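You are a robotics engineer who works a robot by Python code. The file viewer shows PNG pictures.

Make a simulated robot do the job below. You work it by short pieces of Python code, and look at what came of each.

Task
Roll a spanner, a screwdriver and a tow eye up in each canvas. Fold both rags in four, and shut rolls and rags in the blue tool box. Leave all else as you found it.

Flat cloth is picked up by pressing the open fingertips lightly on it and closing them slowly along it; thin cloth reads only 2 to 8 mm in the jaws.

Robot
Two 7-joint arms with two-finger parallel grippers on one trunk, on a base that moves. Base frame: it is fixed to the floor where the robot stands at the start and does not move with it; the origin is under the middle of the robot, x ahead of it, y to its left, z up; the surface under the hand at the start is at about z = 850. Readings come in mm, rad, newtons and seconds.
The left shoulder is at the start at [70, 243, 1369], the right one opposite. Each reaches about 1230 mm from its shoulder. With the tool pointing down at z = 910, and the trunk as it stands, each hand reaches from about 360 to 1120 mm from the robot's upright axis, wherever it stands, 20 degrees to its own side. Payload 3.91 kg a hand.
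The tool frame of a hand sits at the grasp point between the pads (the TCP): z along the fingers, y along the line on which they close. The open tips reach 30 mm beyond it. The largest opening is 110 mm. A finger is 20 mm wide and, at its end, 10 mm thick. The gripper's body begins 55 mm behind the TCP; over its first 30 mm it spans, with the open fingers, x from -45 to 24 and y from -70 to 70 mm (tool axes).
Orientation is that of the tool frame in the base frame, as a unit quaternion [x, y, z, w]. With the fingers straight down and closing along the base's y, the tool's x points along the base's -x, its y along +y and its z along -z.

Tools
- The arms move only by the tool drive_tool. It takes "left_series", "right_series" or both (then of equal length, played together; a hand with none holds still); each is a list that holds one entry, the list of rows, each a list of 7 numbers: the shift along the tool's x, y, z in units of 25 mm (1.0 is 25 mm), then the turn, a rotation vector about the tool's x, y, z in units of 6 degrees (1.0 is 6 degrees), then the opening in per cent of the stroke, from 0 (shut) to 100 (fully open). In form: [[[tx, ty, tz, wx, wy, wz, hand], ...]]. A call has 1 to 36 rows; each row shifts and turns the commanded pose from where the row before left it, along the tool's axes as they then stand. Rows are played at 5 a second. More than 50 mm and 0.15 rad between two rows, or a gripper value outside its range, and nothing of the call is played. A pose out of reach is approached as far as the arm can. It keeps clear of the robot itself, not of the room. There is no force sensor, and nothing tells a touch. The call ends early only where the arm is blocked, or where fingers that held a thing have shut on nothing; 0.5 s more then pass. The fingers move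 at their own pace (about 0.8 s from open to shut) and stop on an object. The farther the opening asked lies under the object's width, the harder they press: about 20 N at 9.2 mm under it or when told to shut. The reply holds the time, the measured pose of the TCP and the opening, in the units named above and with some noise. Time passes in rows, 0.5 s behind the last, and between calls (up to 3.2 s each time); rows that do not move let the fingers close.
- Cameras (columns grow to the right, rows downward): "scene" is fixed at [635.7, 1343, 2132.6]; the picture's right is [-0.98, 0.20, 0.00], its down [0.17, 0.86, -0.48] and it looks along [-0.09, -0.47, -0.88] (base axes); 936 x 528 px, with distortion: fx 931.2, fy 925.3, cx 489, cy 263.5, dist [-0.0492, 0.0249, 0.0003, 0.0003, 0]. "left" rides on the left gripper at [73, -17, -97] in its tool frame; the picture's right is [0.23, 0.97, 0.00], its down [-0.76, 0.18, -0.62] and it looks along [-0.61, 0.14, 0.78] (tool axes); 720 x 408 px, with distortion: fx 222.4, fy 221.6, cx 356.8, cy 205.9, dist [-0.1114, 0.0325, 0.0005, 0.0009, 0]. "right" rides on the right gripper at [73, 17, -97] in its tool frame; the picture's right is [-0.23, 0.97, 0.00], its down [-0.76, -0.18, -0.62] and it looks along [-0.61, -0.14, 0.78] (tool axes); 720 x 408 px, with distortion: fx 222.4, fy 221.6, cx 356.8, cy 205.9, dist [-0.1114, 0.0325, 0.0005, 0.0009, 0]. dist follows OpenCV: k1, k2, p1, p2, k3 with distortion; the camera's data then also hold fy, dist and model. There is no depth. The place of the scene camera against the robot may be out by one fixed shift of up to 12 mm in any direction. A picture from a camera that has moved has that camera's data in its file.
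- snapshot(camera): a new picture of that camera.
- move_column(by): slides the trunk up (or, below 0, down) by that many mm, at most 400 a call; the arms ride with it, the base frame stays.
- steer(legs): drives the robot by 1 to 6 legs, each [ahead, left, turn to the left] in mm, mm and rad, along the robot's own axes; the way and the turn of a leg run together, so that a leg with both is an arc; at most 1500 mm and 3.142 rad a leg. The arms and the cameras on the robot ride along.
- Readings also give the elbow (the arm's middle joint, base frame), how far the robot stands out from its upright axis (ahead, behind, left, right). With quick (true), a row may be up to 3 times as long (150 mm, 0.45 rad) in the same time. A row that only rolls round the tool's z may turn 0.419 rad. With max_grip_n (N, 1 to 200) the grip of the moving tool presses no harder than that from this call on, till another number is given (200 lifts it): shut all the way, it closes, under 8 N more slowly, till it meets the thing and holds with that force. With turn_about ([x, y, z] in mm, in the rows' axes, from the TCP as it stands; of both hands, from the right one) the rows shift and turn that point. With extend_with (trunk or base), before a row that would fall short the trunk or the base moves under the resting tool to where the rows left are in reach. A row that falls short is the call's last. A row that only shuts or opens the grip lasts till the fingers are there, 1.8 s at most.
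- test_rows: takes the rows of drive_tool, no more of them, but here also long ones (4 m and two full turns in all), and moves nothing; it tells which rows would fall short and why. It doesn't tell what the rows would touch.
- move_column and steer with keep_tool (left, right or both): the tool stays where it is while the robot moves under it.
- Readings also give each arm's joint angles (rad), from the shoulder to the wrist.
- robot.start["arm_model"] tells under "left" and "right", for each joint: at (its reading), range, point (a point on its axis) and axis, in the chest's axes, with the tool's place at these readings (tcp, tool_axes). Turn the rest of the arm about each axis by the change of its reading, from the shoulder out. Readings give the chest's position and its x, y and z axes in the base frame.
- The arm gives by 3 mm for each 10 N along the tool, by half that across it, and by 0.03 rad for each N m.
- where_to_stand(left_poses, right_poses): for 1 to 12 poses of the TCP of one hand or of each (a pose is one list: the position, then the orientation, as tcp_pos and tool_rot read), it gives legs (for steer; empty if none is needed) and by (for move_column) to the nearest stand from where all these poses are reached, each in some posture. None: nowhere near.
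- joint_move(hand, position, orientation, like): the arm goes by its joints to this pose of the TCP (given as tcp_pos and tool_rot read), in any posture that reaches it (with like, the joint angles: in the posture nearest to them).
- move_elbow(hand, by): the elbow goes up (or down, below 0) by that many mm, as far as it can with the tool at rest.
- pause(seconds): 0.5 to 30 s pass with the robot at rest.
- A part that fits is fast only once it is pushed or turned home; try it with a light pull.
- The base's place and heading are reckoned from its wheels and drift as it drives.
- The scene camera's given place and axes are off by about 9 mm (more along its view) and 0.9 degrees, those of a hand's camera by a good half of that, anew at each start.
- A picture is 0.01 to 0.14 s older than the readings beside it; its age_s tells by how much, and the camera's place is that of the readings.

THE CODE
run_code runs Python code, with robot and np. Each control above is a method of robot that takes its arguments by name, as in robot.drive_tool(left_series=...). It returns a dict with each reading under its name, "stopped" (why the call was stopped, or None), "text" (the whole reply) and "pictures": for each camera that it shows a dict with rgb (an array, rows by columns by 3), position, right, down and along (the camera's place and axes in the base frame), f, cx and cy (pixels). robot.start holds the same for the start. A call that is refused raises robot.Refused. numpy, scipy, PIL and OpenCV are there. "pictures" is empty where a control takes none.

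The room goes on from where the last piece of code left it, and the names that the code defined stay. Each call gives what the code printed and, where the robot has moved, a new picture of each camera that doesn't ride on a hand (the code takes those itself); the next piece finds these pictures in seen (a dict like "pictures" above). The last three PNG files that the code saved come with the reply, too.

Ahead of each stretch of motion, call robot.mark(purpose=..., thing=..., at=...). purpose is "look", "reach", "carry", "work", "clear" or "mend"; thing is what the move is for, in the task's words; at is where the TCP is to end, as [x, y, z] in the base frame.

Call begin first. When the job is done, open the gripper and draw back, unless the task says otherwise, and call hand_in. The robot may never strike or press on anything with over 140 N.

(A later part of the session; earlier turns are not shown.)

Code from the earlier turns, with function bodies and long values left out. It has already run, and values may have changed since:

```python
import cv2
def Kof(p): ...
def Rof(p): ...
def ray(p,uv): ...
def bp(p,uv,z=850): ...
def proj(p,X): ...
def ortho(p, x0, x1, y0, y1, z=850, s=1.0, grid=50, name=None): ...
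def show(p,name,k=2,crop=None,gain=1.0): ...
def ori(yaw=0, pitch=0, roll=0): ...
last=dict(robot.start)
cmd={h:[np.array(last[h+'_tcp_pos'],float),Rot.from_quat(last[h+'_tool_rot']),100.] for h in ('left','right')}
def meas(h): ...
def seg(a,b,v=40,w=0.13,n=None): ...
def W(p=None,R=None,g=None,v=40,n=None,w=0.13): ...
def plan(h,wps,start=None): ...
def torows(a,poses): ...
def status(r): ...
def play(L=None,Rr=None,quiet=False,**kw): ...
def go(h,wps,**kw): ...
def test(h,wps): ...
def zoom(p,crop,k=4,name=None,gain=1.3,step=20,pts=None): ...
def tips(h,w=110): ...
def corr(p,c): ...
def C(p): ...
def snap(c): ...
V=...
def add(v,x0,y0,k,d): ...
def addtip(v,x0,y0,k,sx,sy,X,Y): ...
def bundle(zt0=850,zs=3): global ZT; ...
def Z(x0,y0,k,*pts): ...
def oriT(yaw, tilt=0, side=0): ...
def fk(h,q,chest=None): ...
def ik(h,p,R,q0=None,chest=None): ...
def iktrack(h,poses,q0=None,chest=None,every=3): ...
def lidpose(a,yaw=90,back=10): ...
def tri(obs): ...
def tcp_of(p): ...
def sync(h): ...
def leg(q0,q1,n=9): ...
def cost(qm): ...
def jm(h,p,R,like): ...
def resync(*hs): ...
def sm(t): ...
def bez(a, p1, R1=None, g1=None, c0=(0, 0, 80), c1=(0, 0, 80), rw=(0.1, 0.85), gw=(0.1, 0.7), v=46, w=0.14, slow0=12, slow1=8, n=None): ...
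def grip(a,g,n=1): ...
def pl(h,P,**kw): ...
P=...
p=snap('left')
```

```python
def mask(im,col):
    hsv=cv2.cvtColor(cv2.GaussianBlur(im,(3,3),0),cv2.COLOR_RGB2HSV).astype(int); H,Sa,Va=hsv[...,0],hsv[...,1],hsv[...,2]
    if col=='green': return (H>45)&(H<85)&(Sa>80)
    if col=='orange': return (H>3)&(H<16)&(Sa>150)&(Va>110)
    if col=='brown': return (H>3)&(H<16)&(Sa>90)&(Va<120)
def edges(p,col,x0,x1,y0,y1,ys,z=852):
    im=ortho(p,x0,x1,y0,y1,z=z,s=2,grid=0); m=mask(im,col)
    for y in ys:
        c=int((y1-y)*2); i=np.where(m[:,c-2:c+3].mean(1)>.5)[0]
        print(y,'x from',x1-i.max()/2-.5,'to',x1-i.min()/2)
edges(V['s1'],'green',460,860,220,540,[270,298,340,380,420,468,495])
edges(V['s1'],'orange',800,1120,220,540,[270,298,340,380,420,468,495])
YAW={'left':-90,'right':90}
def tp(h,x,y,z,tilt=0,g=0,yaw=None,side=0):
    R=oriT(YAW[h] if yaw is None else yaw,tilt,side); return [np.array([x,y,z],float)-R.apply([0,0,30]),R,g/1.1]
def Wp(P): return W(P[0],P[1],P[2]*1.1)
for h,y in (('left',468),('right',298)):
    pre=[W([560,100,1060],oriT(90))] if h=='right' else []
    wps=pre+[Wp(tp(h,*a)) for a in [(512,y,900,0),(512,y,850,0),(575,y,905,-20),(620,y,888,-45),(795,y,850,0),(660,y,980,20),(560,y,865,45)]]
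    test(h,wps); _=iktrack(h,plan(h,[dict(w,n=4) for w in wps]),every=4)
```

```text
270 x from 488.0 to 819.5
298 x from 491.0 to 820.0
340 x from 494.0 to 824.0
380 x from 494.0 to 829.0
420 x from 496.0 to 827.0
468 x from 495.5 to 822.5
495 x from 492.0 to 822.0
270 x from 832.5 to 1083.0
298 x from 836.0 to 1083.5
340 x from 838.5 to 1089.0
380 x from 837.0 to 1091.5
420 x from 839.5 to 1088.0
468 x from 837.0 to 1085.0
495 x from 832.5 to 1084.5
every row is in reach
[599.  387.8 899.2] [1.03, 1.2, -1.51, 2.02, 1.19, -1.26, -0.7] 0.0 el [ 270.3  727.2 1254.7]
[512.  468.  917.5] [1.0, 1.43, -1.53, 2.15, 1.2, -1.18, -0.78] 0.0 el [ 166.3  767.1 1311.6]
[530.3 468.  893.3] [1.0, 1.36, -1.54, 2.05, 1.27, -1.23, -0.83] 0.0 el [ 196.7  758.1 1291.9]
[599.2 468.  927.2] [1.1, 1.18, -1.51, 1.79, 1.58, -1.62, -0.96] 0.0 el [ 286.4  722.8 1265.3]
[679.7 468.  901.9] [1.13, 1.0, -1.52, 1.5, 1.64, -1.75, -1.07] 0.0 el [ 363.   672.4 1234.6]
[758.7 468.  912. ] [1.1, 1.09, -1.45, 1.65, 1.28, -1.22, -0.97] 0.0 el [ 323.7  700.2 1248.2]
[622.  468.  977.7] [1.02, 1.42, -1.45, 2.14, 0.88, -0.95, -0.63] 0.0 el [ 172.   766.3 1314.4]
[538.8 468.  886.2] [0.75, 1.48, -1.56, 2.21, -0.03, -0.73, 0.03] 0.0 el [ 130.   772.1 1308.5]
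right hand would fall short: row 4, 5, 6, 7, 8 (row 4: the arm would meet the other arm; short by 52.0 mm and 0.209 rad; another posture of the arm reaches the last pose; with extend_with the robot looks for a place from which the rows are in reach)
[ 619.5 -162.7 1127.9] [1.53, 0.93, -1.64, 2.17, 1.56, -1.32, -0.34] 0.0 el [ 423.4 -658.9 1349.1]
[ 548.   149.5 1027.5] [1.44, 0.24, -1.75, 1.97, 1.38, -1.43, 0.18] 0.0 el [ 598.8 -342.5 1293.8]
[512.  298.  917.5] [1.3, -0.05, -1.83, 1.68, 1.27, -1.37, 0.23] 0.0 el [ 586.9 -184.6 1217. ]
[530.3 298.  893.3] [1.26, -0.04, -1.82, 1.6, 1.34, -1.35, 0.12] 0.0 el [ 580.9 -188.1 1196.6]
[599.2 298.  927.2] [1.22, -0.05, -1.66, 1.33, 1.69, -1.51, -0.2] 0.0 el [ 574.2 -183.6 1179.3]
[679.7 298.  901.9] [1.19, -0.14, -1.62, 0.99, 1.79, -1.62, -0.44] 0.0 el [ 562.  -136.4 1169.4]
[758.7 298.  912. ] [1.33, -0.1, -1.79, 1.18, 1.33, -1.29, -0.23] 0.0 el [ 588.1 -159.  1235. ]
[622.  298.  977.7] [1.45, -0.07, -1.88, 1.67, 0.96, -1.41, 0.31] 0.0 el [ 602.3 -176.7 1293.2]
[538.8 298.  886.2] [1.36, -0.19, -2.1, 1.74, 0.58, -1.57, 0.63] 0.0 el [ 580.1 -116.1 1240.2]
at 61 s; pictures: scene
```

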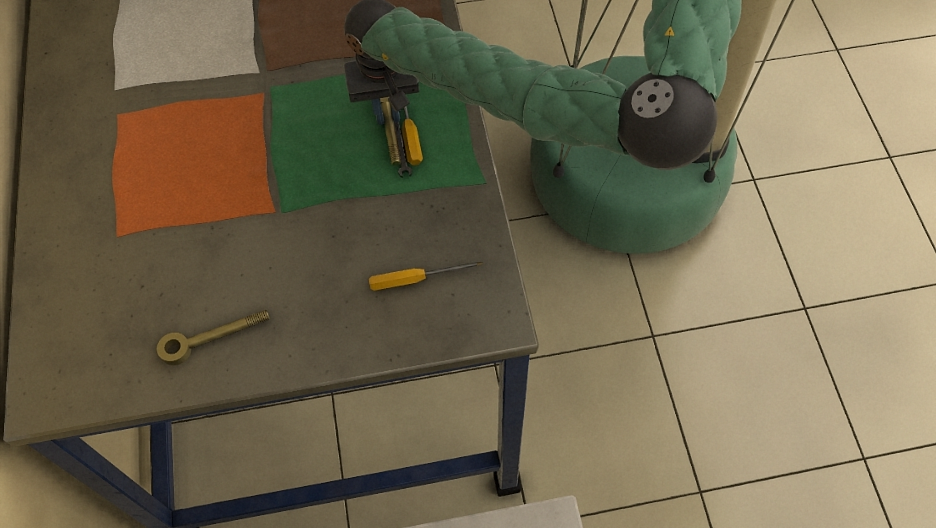

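```python
def test2(L,Rr,every=3):
    n=max(len(L),len(Rr)); L=L+[L[-1]]*(n-len(L)); Rr=Rr+[Rr[-1]]*(n-len(Rr))
    idx=sorted(set(list(range(every-1,n,every))+[n-1]))
    r=robot.test_rows(left_series=[torows(cmd['left'],[L[i] for i in idx])],right_series=[torows(cmd['right'],[Rr[i] for i in idx])]); print(r['text']); return 'every row' in r['text']
def bz(a,b,**kw): return bez(a,b[0],b[1],b[2]*1.1,**kw)
robot.mark(purpose='clear',thing='tow eye',at=[628,361,910])
r=go('left',[W(g=26,n=1)],quiet=True)
resync()
bl=tp('left',518,468,858,0,36); br=tp('right',515,298,858,0,36)
PR=bz(cmd['right'],br,c0=(-40,200,-20),c1=(0,-40,130),slow0=25)
PL=bz(cmd['left'],bl,c0=(0,0,110),c1=(0,0,110),gw=(0.3,0.8),n=len(PR)-3)
print(len(PL),len(PR))
if test2(PL,PR):
    robot.mark(purpose='reach',thing='canvas (green), near edge',at=bl[0].tolist())
    r=play(PL,PR)
    pL=snap('left'); show(pL,'a.png',2,gain=1.5); pR=snap('right'); show(pR,'b.png',2,gain=1.3)
```

```text
13 16
every row is in reach
t=66.2 stopped=None
 left: [518.  467.8 888.2] err [ 0.  -0.2  0.2] 0.2deg w=35.5 q=[0.956, 1.4, -1.525, 2.136, 1.147, -1.161, -0.747] el=[176.0, 769.0, 1297.0]
 right: [515.4 299.6 889.7] err [0.4 1.6 1.7] 0.2deg w=35.5 q=[1.286, -0.038, -1.854, 1.688, 1.239, -1.34, 0.239] el=[584.0, -186.0, 1208.0]
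at 66 s; pictures: scene, a.png, b.png
```

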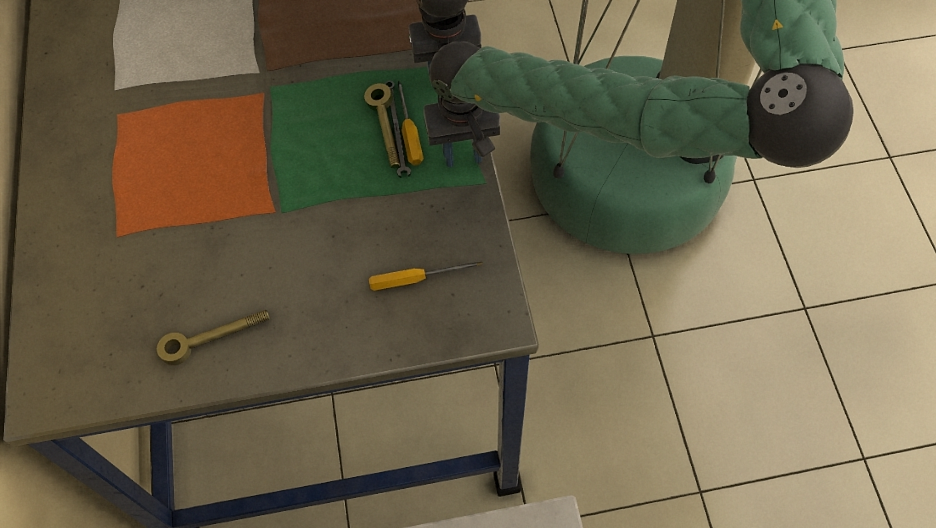

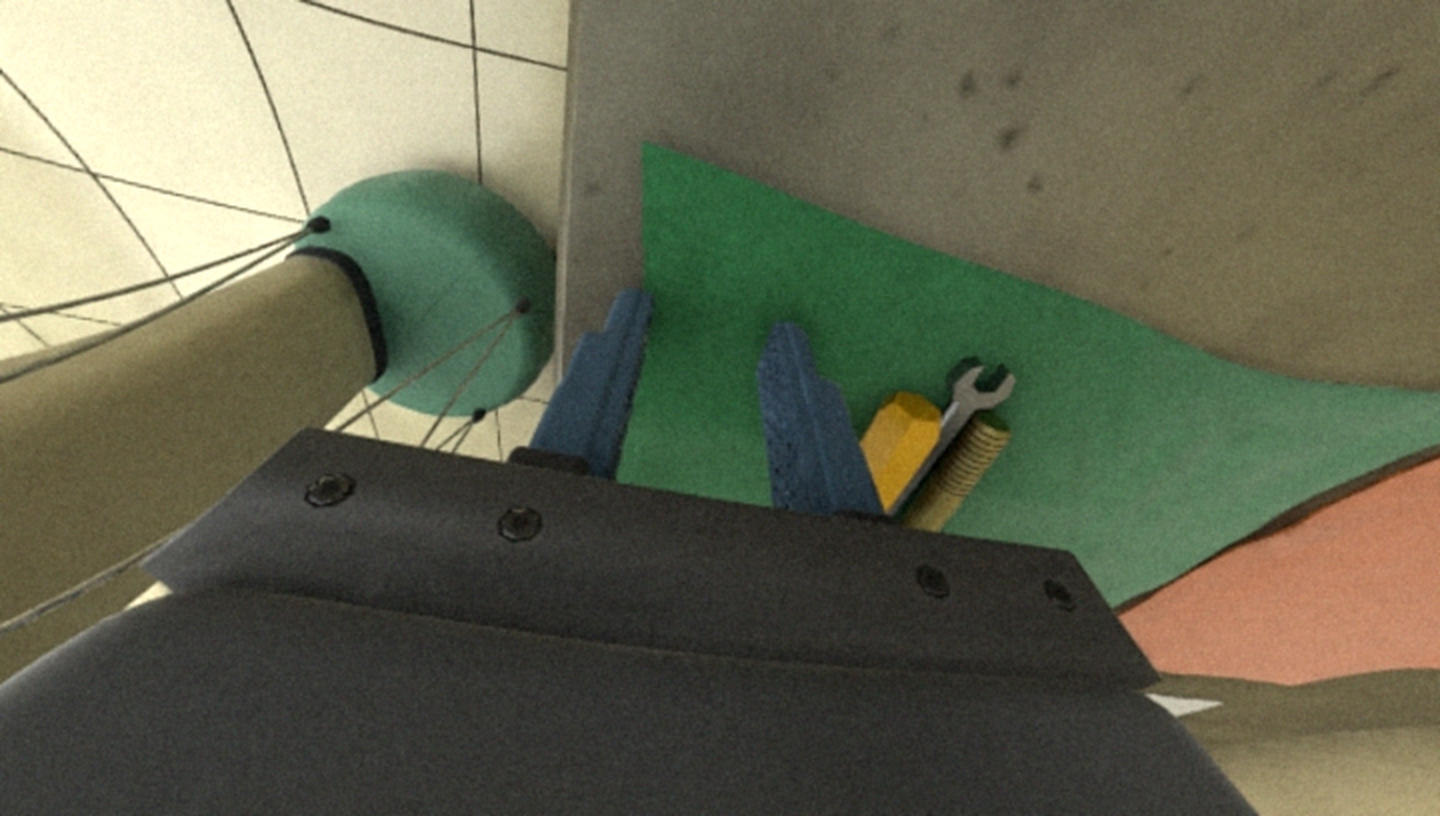

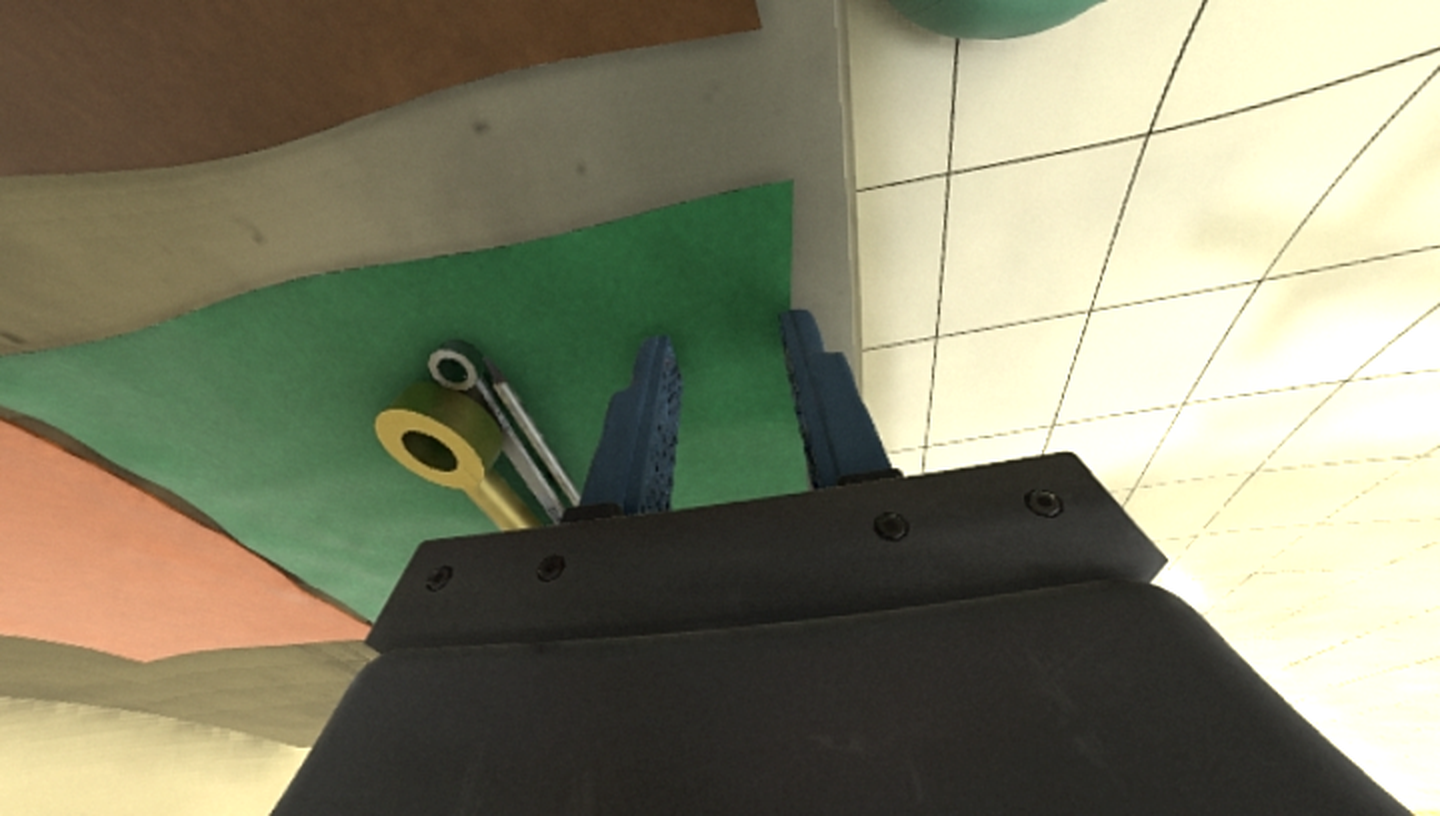

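```python
for h,p in (('left',pL),('right',pR)): print(h,tcp_of(p)[0]); cmd[h][0]=tcp_of(p)[0]
bl=tp('left',520,468,849.5,0,36); br=tp('right',516.5,298,849.5,0,36)
PL=seg(cmd['left'],bl,n=2); PR=seg(cmd['right'],br,n=2)
r=play(PL,PR,max_grip_n=20)
def closing(a,d,g0,gs):
    # d: shift of the hand per mm of half-closure
    return [[a[0]+np.array(d,float)*(g0-g)/2,a[1],g/1.1] for g in gs]
gs=[31,26,21,16,11,6,0,0]
r=play(closing(cmd['left'],[.9,0,0],36,gs),closing(cmd['right'],[.9,0,0],36,gs))
pL=snap('left'); show(pL,'a.png',2,gain=1.5); pR=snap('right'); show(pR,'b.png',2,gain=1.3)
```

```text
left [518.4 468.  887.8]
right [515.3 297.9 889.4]
t=66.9 stopped=None
 left: [519.2 467.6 881.8] err [-0.8 -0.4  2.3] 0.2deg w=35.6 q=[0.948, 1.393, -1.527, 2.126, 1.141, -1.154, -0.749] el=[179.0, 768.0, 1294.0]
 right: [517.2 300.5 881.8] err [0.7 2.5 2.3] 0.2deg w=35.5 q=[1.276, -0.042, -1.857, 1.672, 1.232, -1.333, 0.23] el=[583.0, -185.0, 1204.0]
t=68.6 stopped=None
 left: [535.8 467.9 881.7] err [-0.4 -0.1  2.2] 0.5deg w=2.5 q=[0.956, 1.37, -1.515, 2.091, 1.169, -1.166, -0.771] el=[189.0, 765.0, 1288.0]
 right: [532.4 300.5 881.9] err [-0.3  2.5  2.4] 0.2deg w=2.5 q=[1.279, -0.04, -1.852, 1.646, 1.244, -1.335, 0.199] el=[583.0, -185.0, 1205.0]
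at 69 s; pictures: scene, a.png, b.png
```

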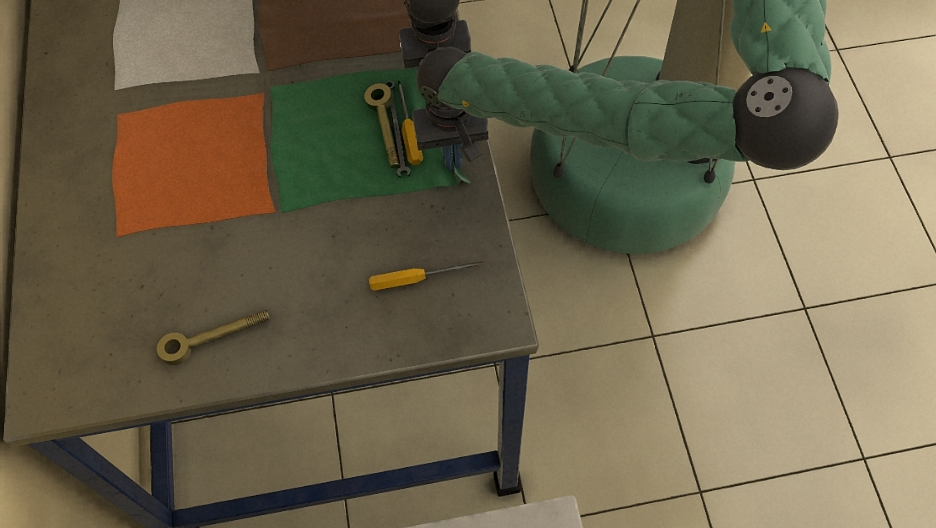

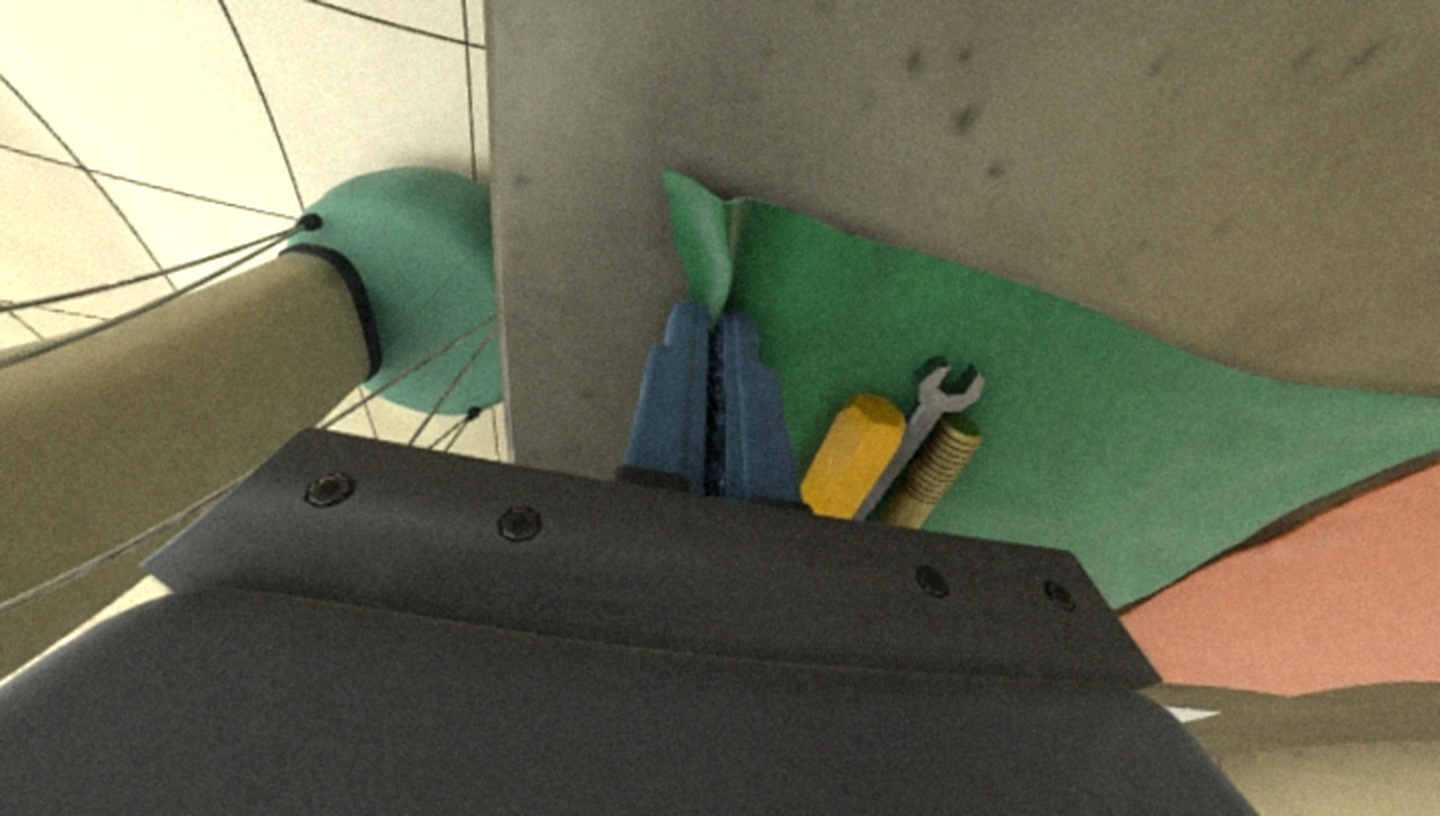

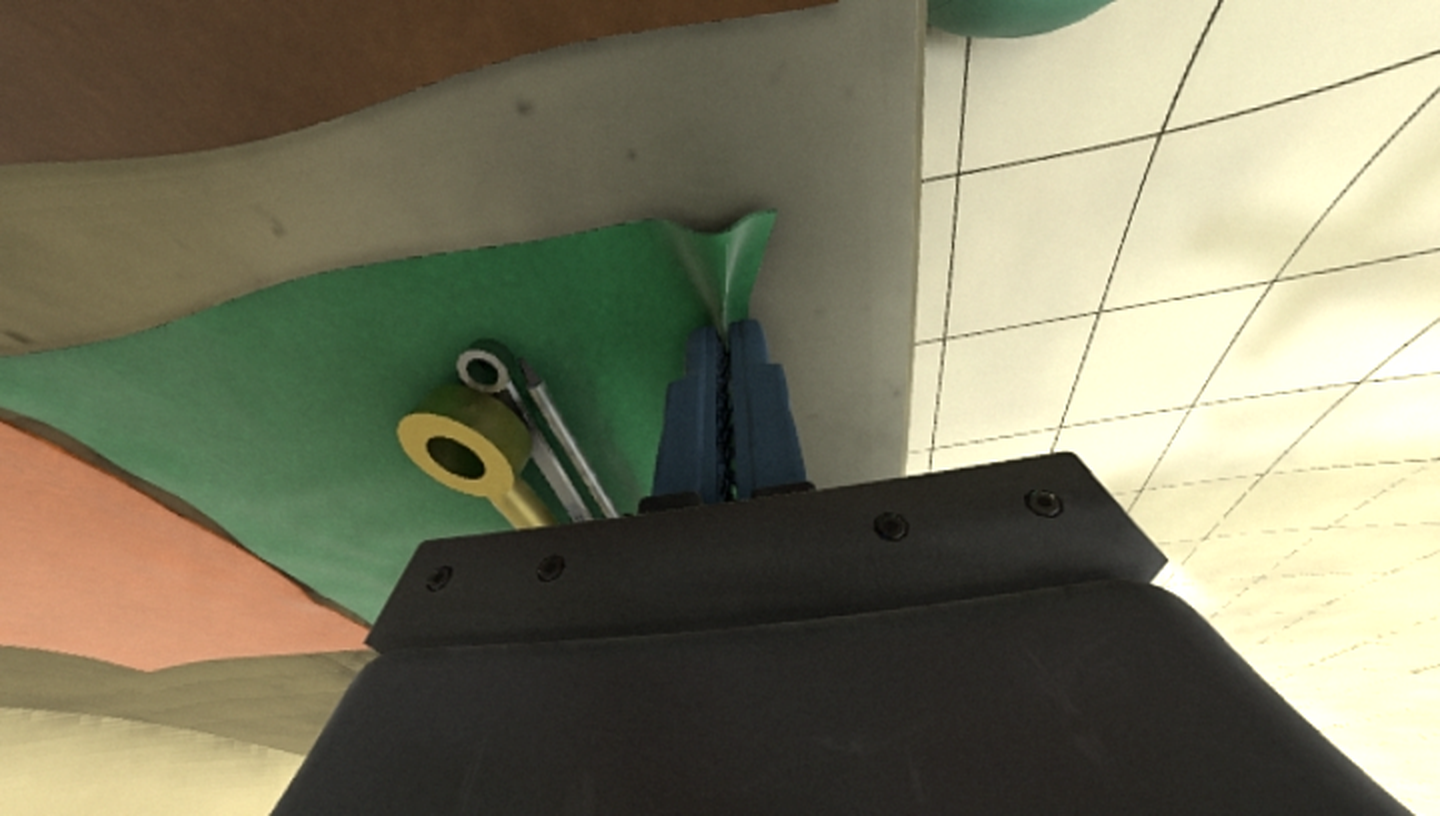

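```python
from scipy.interpolate import CubicSpline, PchipInterpolator
def curve(h,keys,n,yaw=None,ease=True):
    # keys: rows (x,y,z,tilt,g) of the fingertip centre; evenly timed, smooth
    K=np.array(keys,float); t=np.linspace(0,1,len(K)); f=CubicSpline(t,K[:,:3],bc_type='natural'); g=PchipInterpolator(t,K[:,3:])
    u=np.linspace(0,1,n+1)[1:]
    if ease: u=0.6*u+0.4*sm(u)
    out=[]
    for s in u:
        e=g(s); out.append(tp(h,*f(s),e[0],e[1],yaw=(e[2] if len(e)>2 else yaw),side=(e[3] if len(e)>3 else 0)))
    return out
def tipof(h):
    return cmd[h][0]+cmd[h][1].apply([0,0,30])
print(tipof('left'),tipof('right'))
PL=curve('left',[(536,468,849.5,0,0),(545,468,875,-8,0),(565,468,896,-22,0),(591,468,900,-36,0),(618,468,888,-48,0)],10)
PR=curve('right',[(532.7,298,849.5,0,0),(543,298,879,-8,0),(568,298,902,-22,0),(603,298,904,-36,0),(634,298,887,-48,0)],10)
if test2(PL,PR,2):
    robot.mark(purpose='work',thing='canvas (green): roll its edge over the tools',at=PL[-1][0].tolist())
    r=play(PL,PR)
    pL=snap('left'); show(pL,'a.png',2,gain=1.5); pR=snap('right'); show(pR,'b.png',2,gain=1.3)
    zoom(snap('scene'),(250,0,530,240),4,'c.png',gain=1.5)
```

```text
[536.2 468.  849.5] [532.7 298.  849.5]
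every row is in reach
t=71.3 stopped=None
 left: [639.5 467.8 908.3] err [-0.8 -0.2  0.2] 0.4deg w=2.5 q=[1.147, 1.011, -1.581, 1.534, 1.782, -1.904, -1.011] el=[361.0, 681.0, 1238.0]
 right: [656.9 300.3 907.6] err [0.6 2.3 0.5] 0.2deg w=2.5 q=[1.159, -0.129, -1.593, 0.979, 1.962, -1.731, -0.438] el=[557.0, -136.0, 1156.0]
at 74 s; pictures: scene, a.png, b.png, c.png
```

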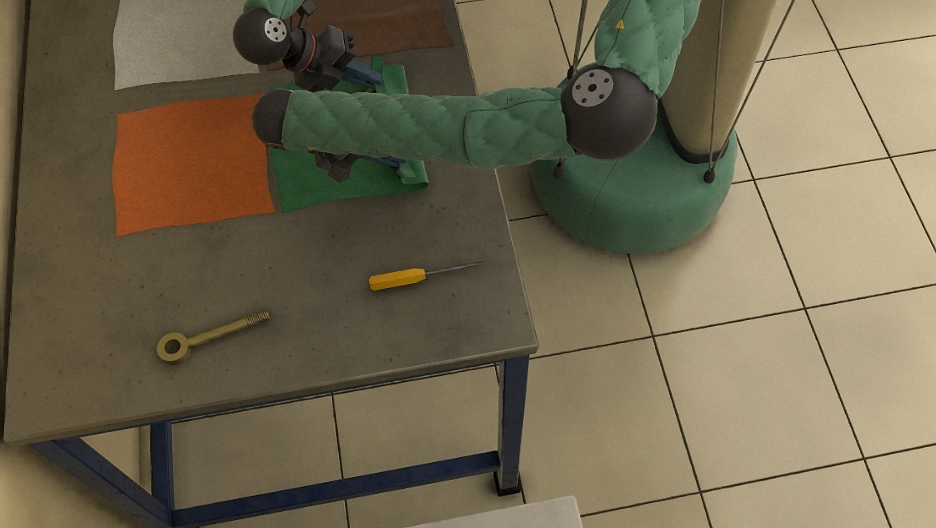

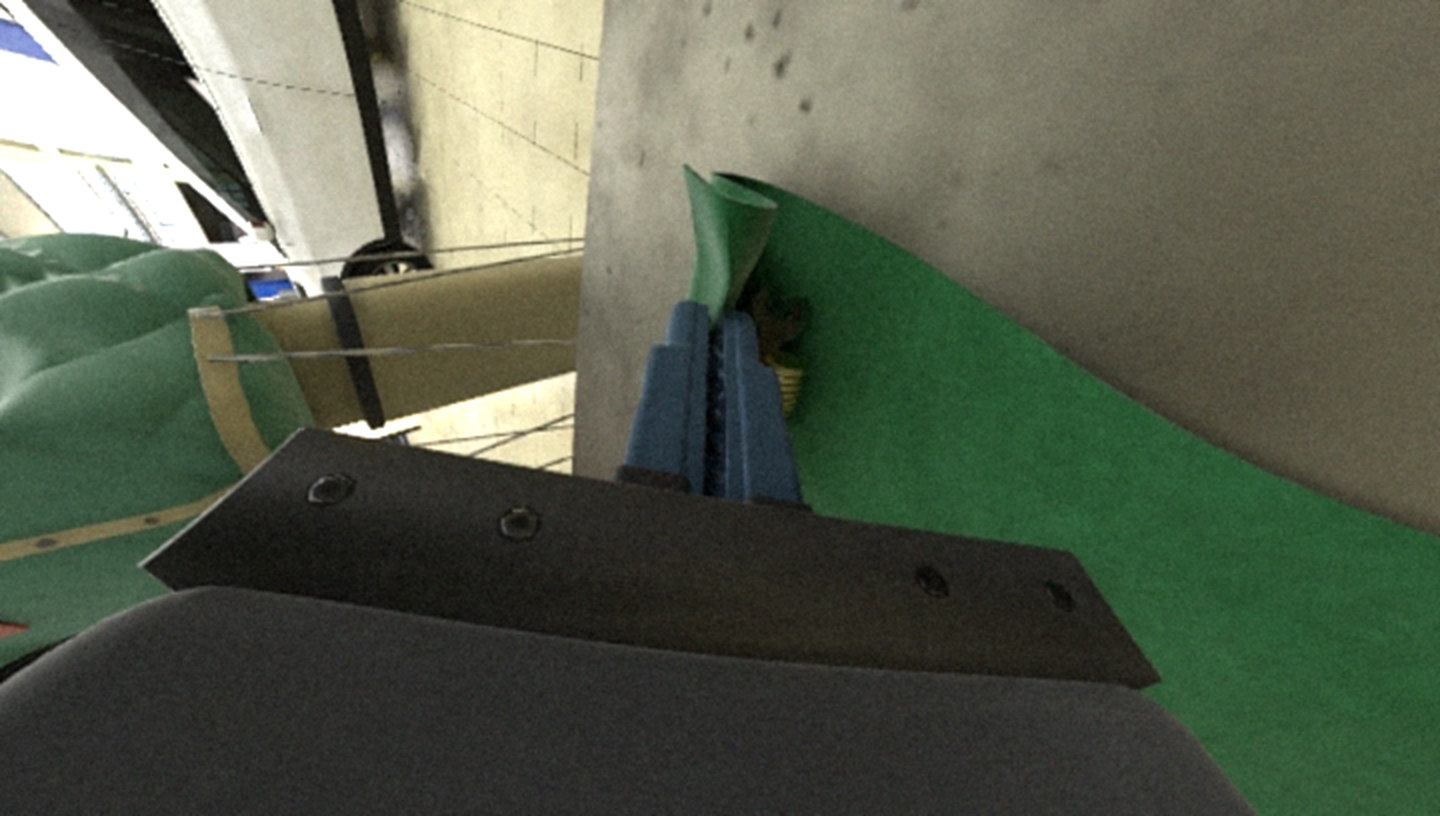

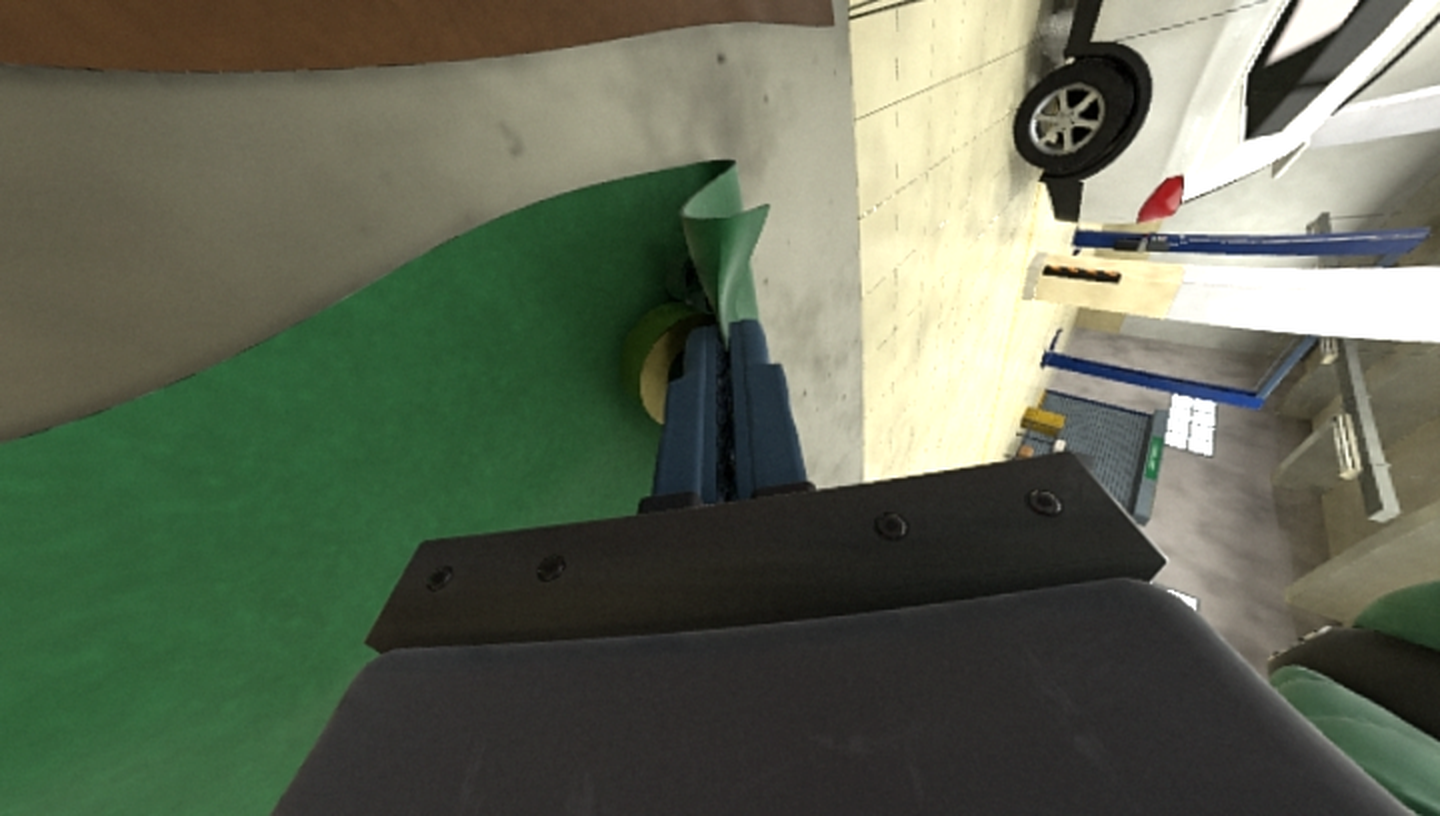

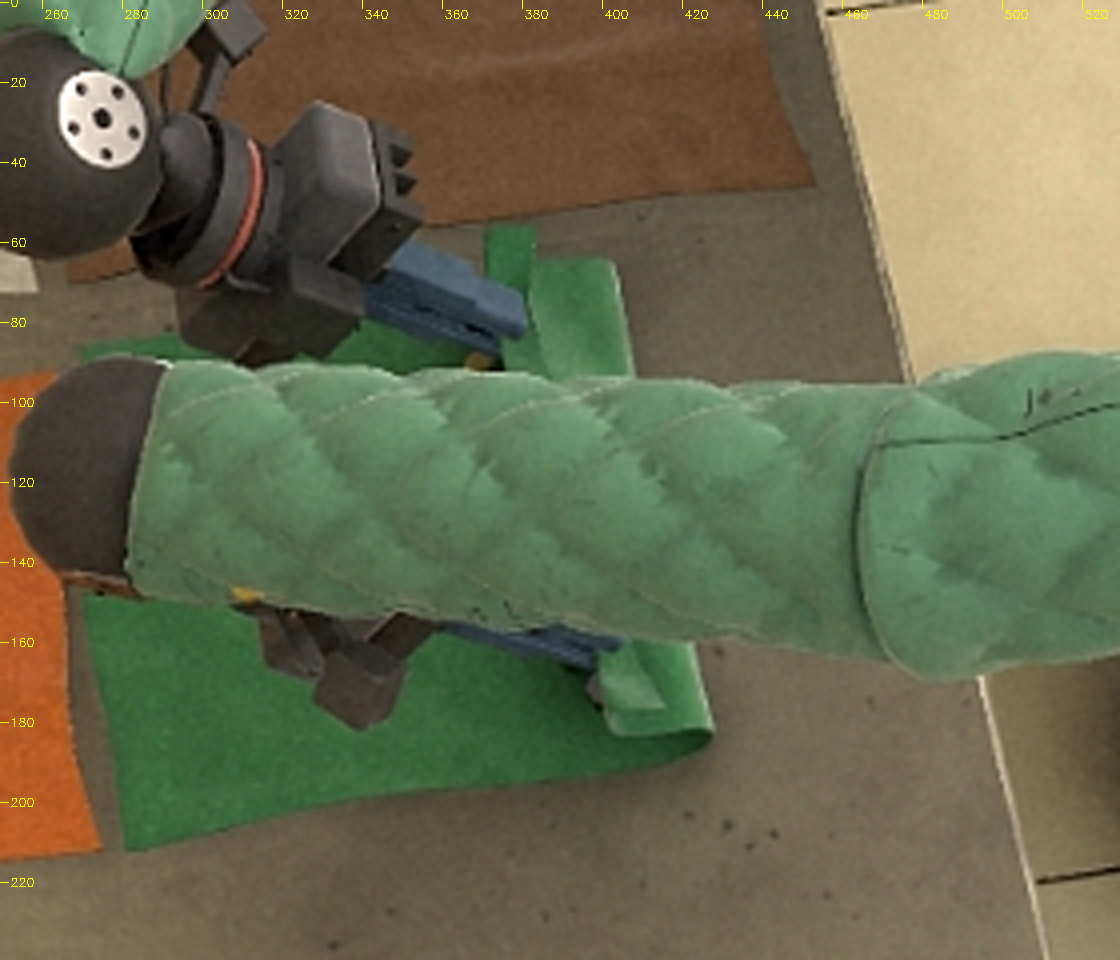

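```python
robot.mark(purpose='clear',thing='canvas (green)',at=[740,468,930])
PL=curve('left',[(618,468,888,-48,0),(614,468,896,-48,22),(640,468,903,-42,26),(690,468,912,-28,30),(735,468,905,-14,34)],9)
PR=curve('right',[(634,298,887,-48,0),(630,298,895,-48,22),(654,298,902,-42,26),(695,298,912,-28,30),(735,298,905,-14,34)],9)
r=play(PL,PR)
pL=snap('left'); show(pL,'a.png',2,gain=1.5); pR=snap('right'); show(pR,'b.png',2,gain=1.3)
zoom(snap('scene'),(250,0,530,240),4,'c.png',gain=1.5)
```

```text
t=77.6 stopped=None
 left: [741.7 468.  934. ] err [-0.6  0.  -0.1] 0.6deg w=33.7 q=[1.189, 1.047, -1.492, 1.6, 1.496, -1.529, -1.023] el=[352.0, 692.0, 1258.0]
 right: [742.1 300.3 934.2] err [-0.2  2.3  0.1] 0.3deg w=32.6 q=[1.316, -0.087, -1.684, 1.127, 1.606, -1.454, -0.36] el=[587.0, -159.0, 1229.0]
at 78 s; pictures: scene, a.png, b.png, c.png
```

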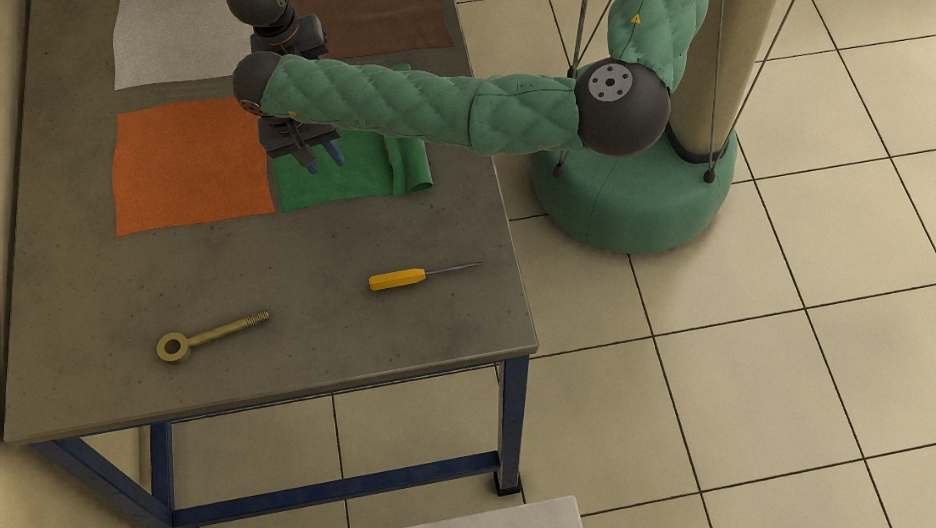

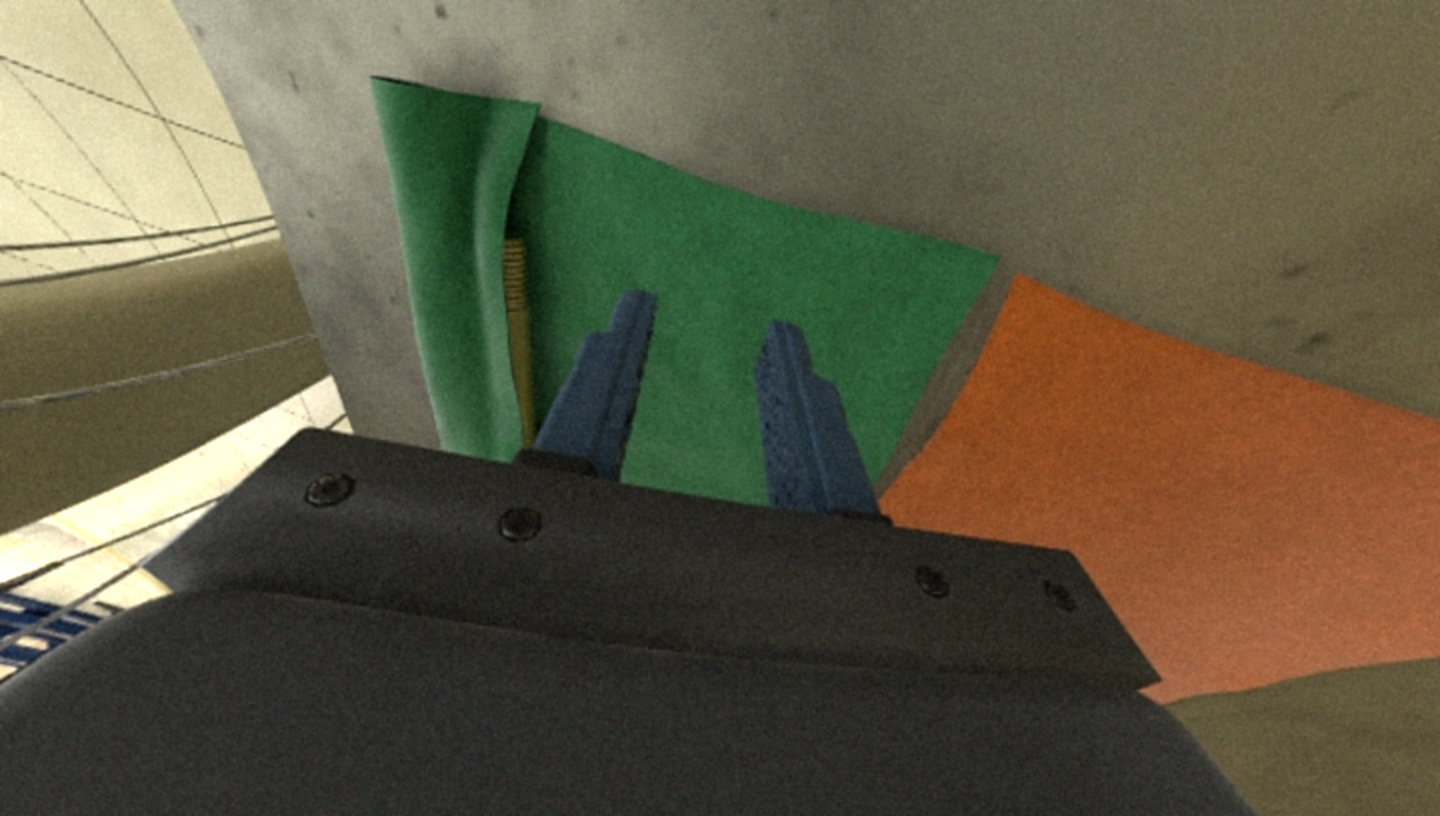

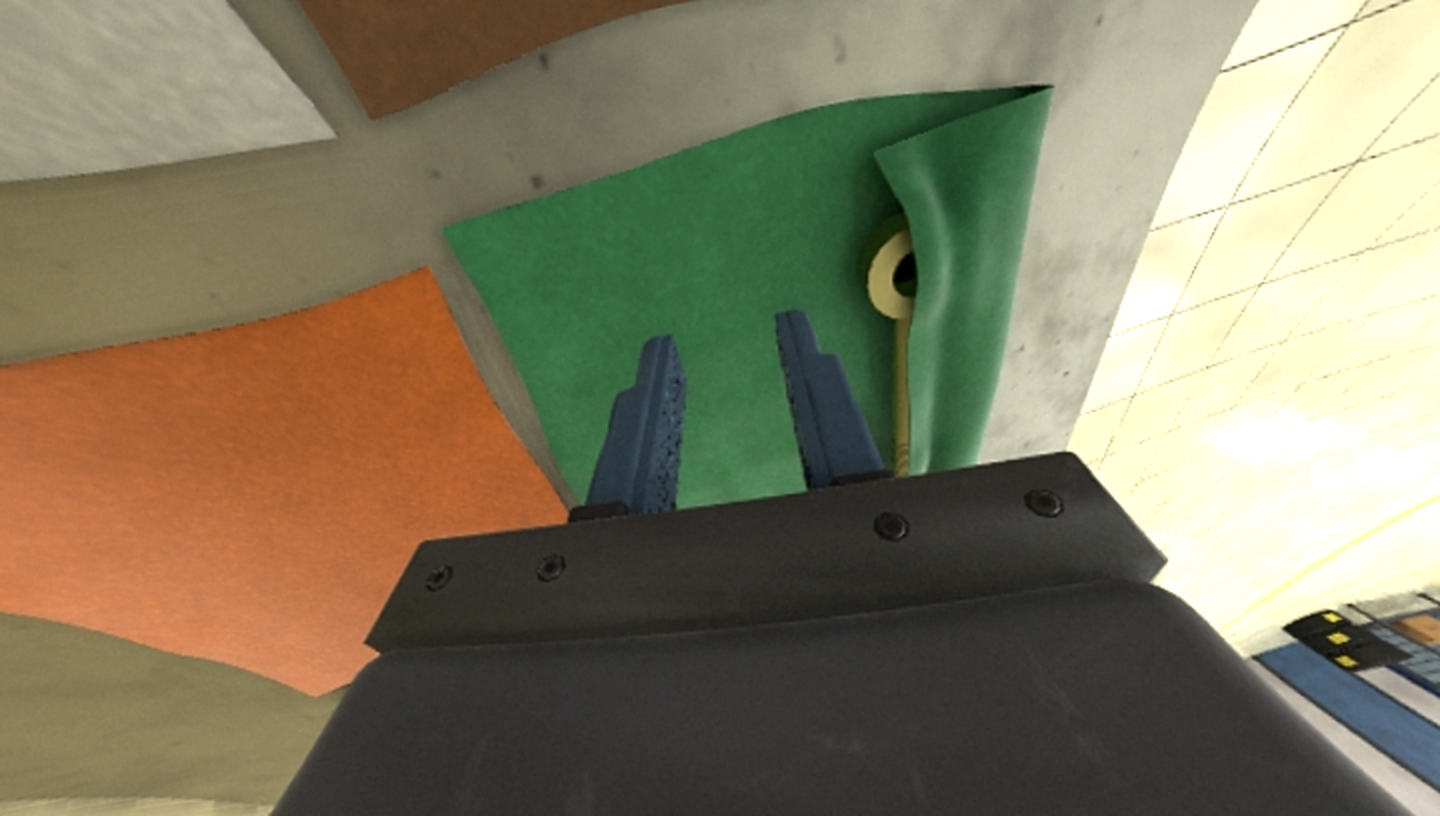

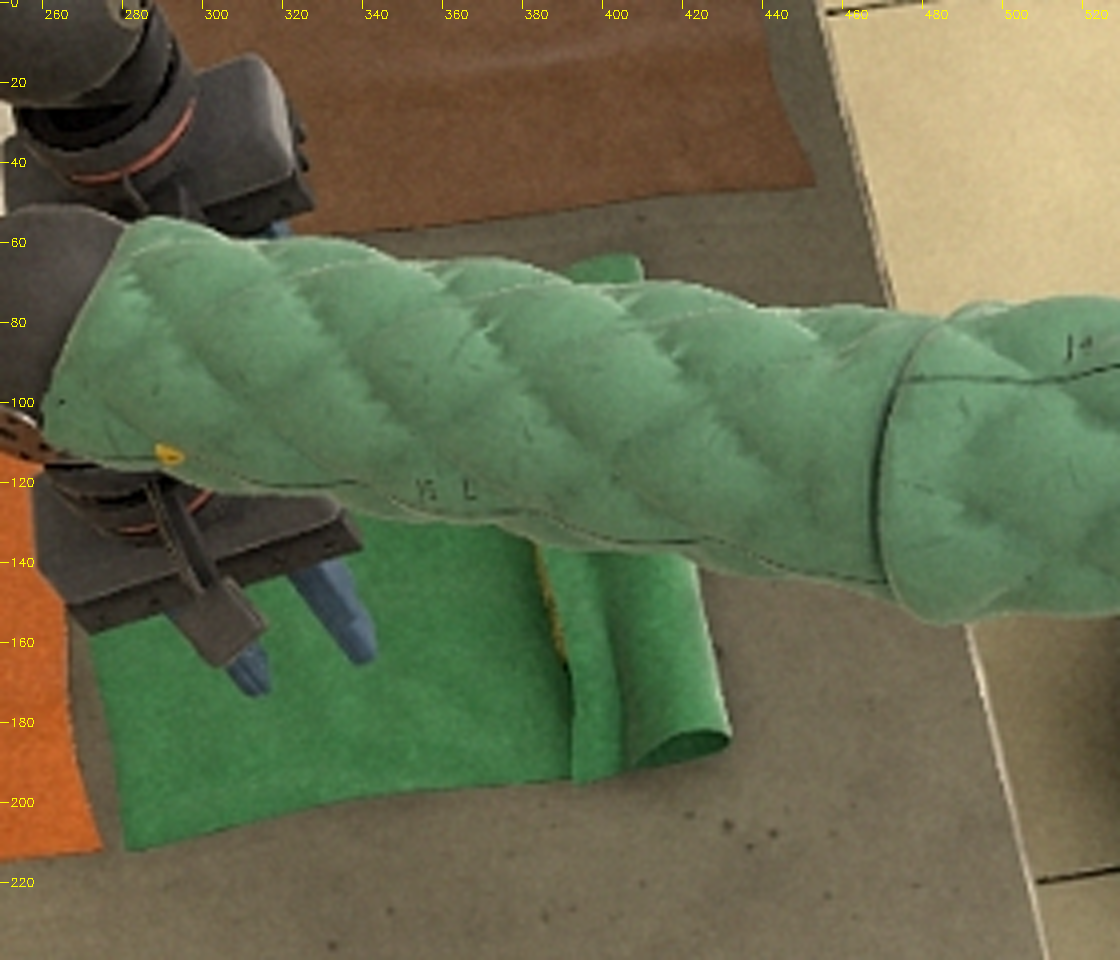

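```python
resync()
bl=tp('left',800.5,468,849.7,0,34); br=tp('right',798,298,849.7,0,34)
robot.mark(purpose='reach',thing='canvas (green), far edge',at=bl[0].tolist())
PL=bz(cmd['left'],bl,c0=(35,0,-3),c1=(0,0,35),slow0=20,slow1=3,n=6,rw=(0,.7)); PR=bz(cmd['right'],br,c0=(35,0,-3),c1=(0,0,35),slow0=20,slow1=3,n=6,rw=(0,.7))
r=play(PL,PR)
pL=snap('left'); show(pL,'a.png',2,gain=1.5); pR=snap('right'); show(pR,'b.png',2,gain=1.3)
```

```text
t=79.1 stopped=None
 left: [800.5 467.8 881.9] err [ 0.  -0.2  2.2] 0.4deg w=33.8 q=[1.143, 1.0, -1.497, 1.518, 1.342, -1.271, -1.03] el=[366.0, 677.0, 1237.0]
 right: [797.4 298.3 881.9] err [-0.6  0.3  2.2] 0.1deg w=32.8 q=[1.309, -0.12, -1.775, 1.038, 1.421, -1.288, -0.363] el=[582.0, -141.0, 1223.0]
at 79 s; pictures: scene, a.png, b.png
```

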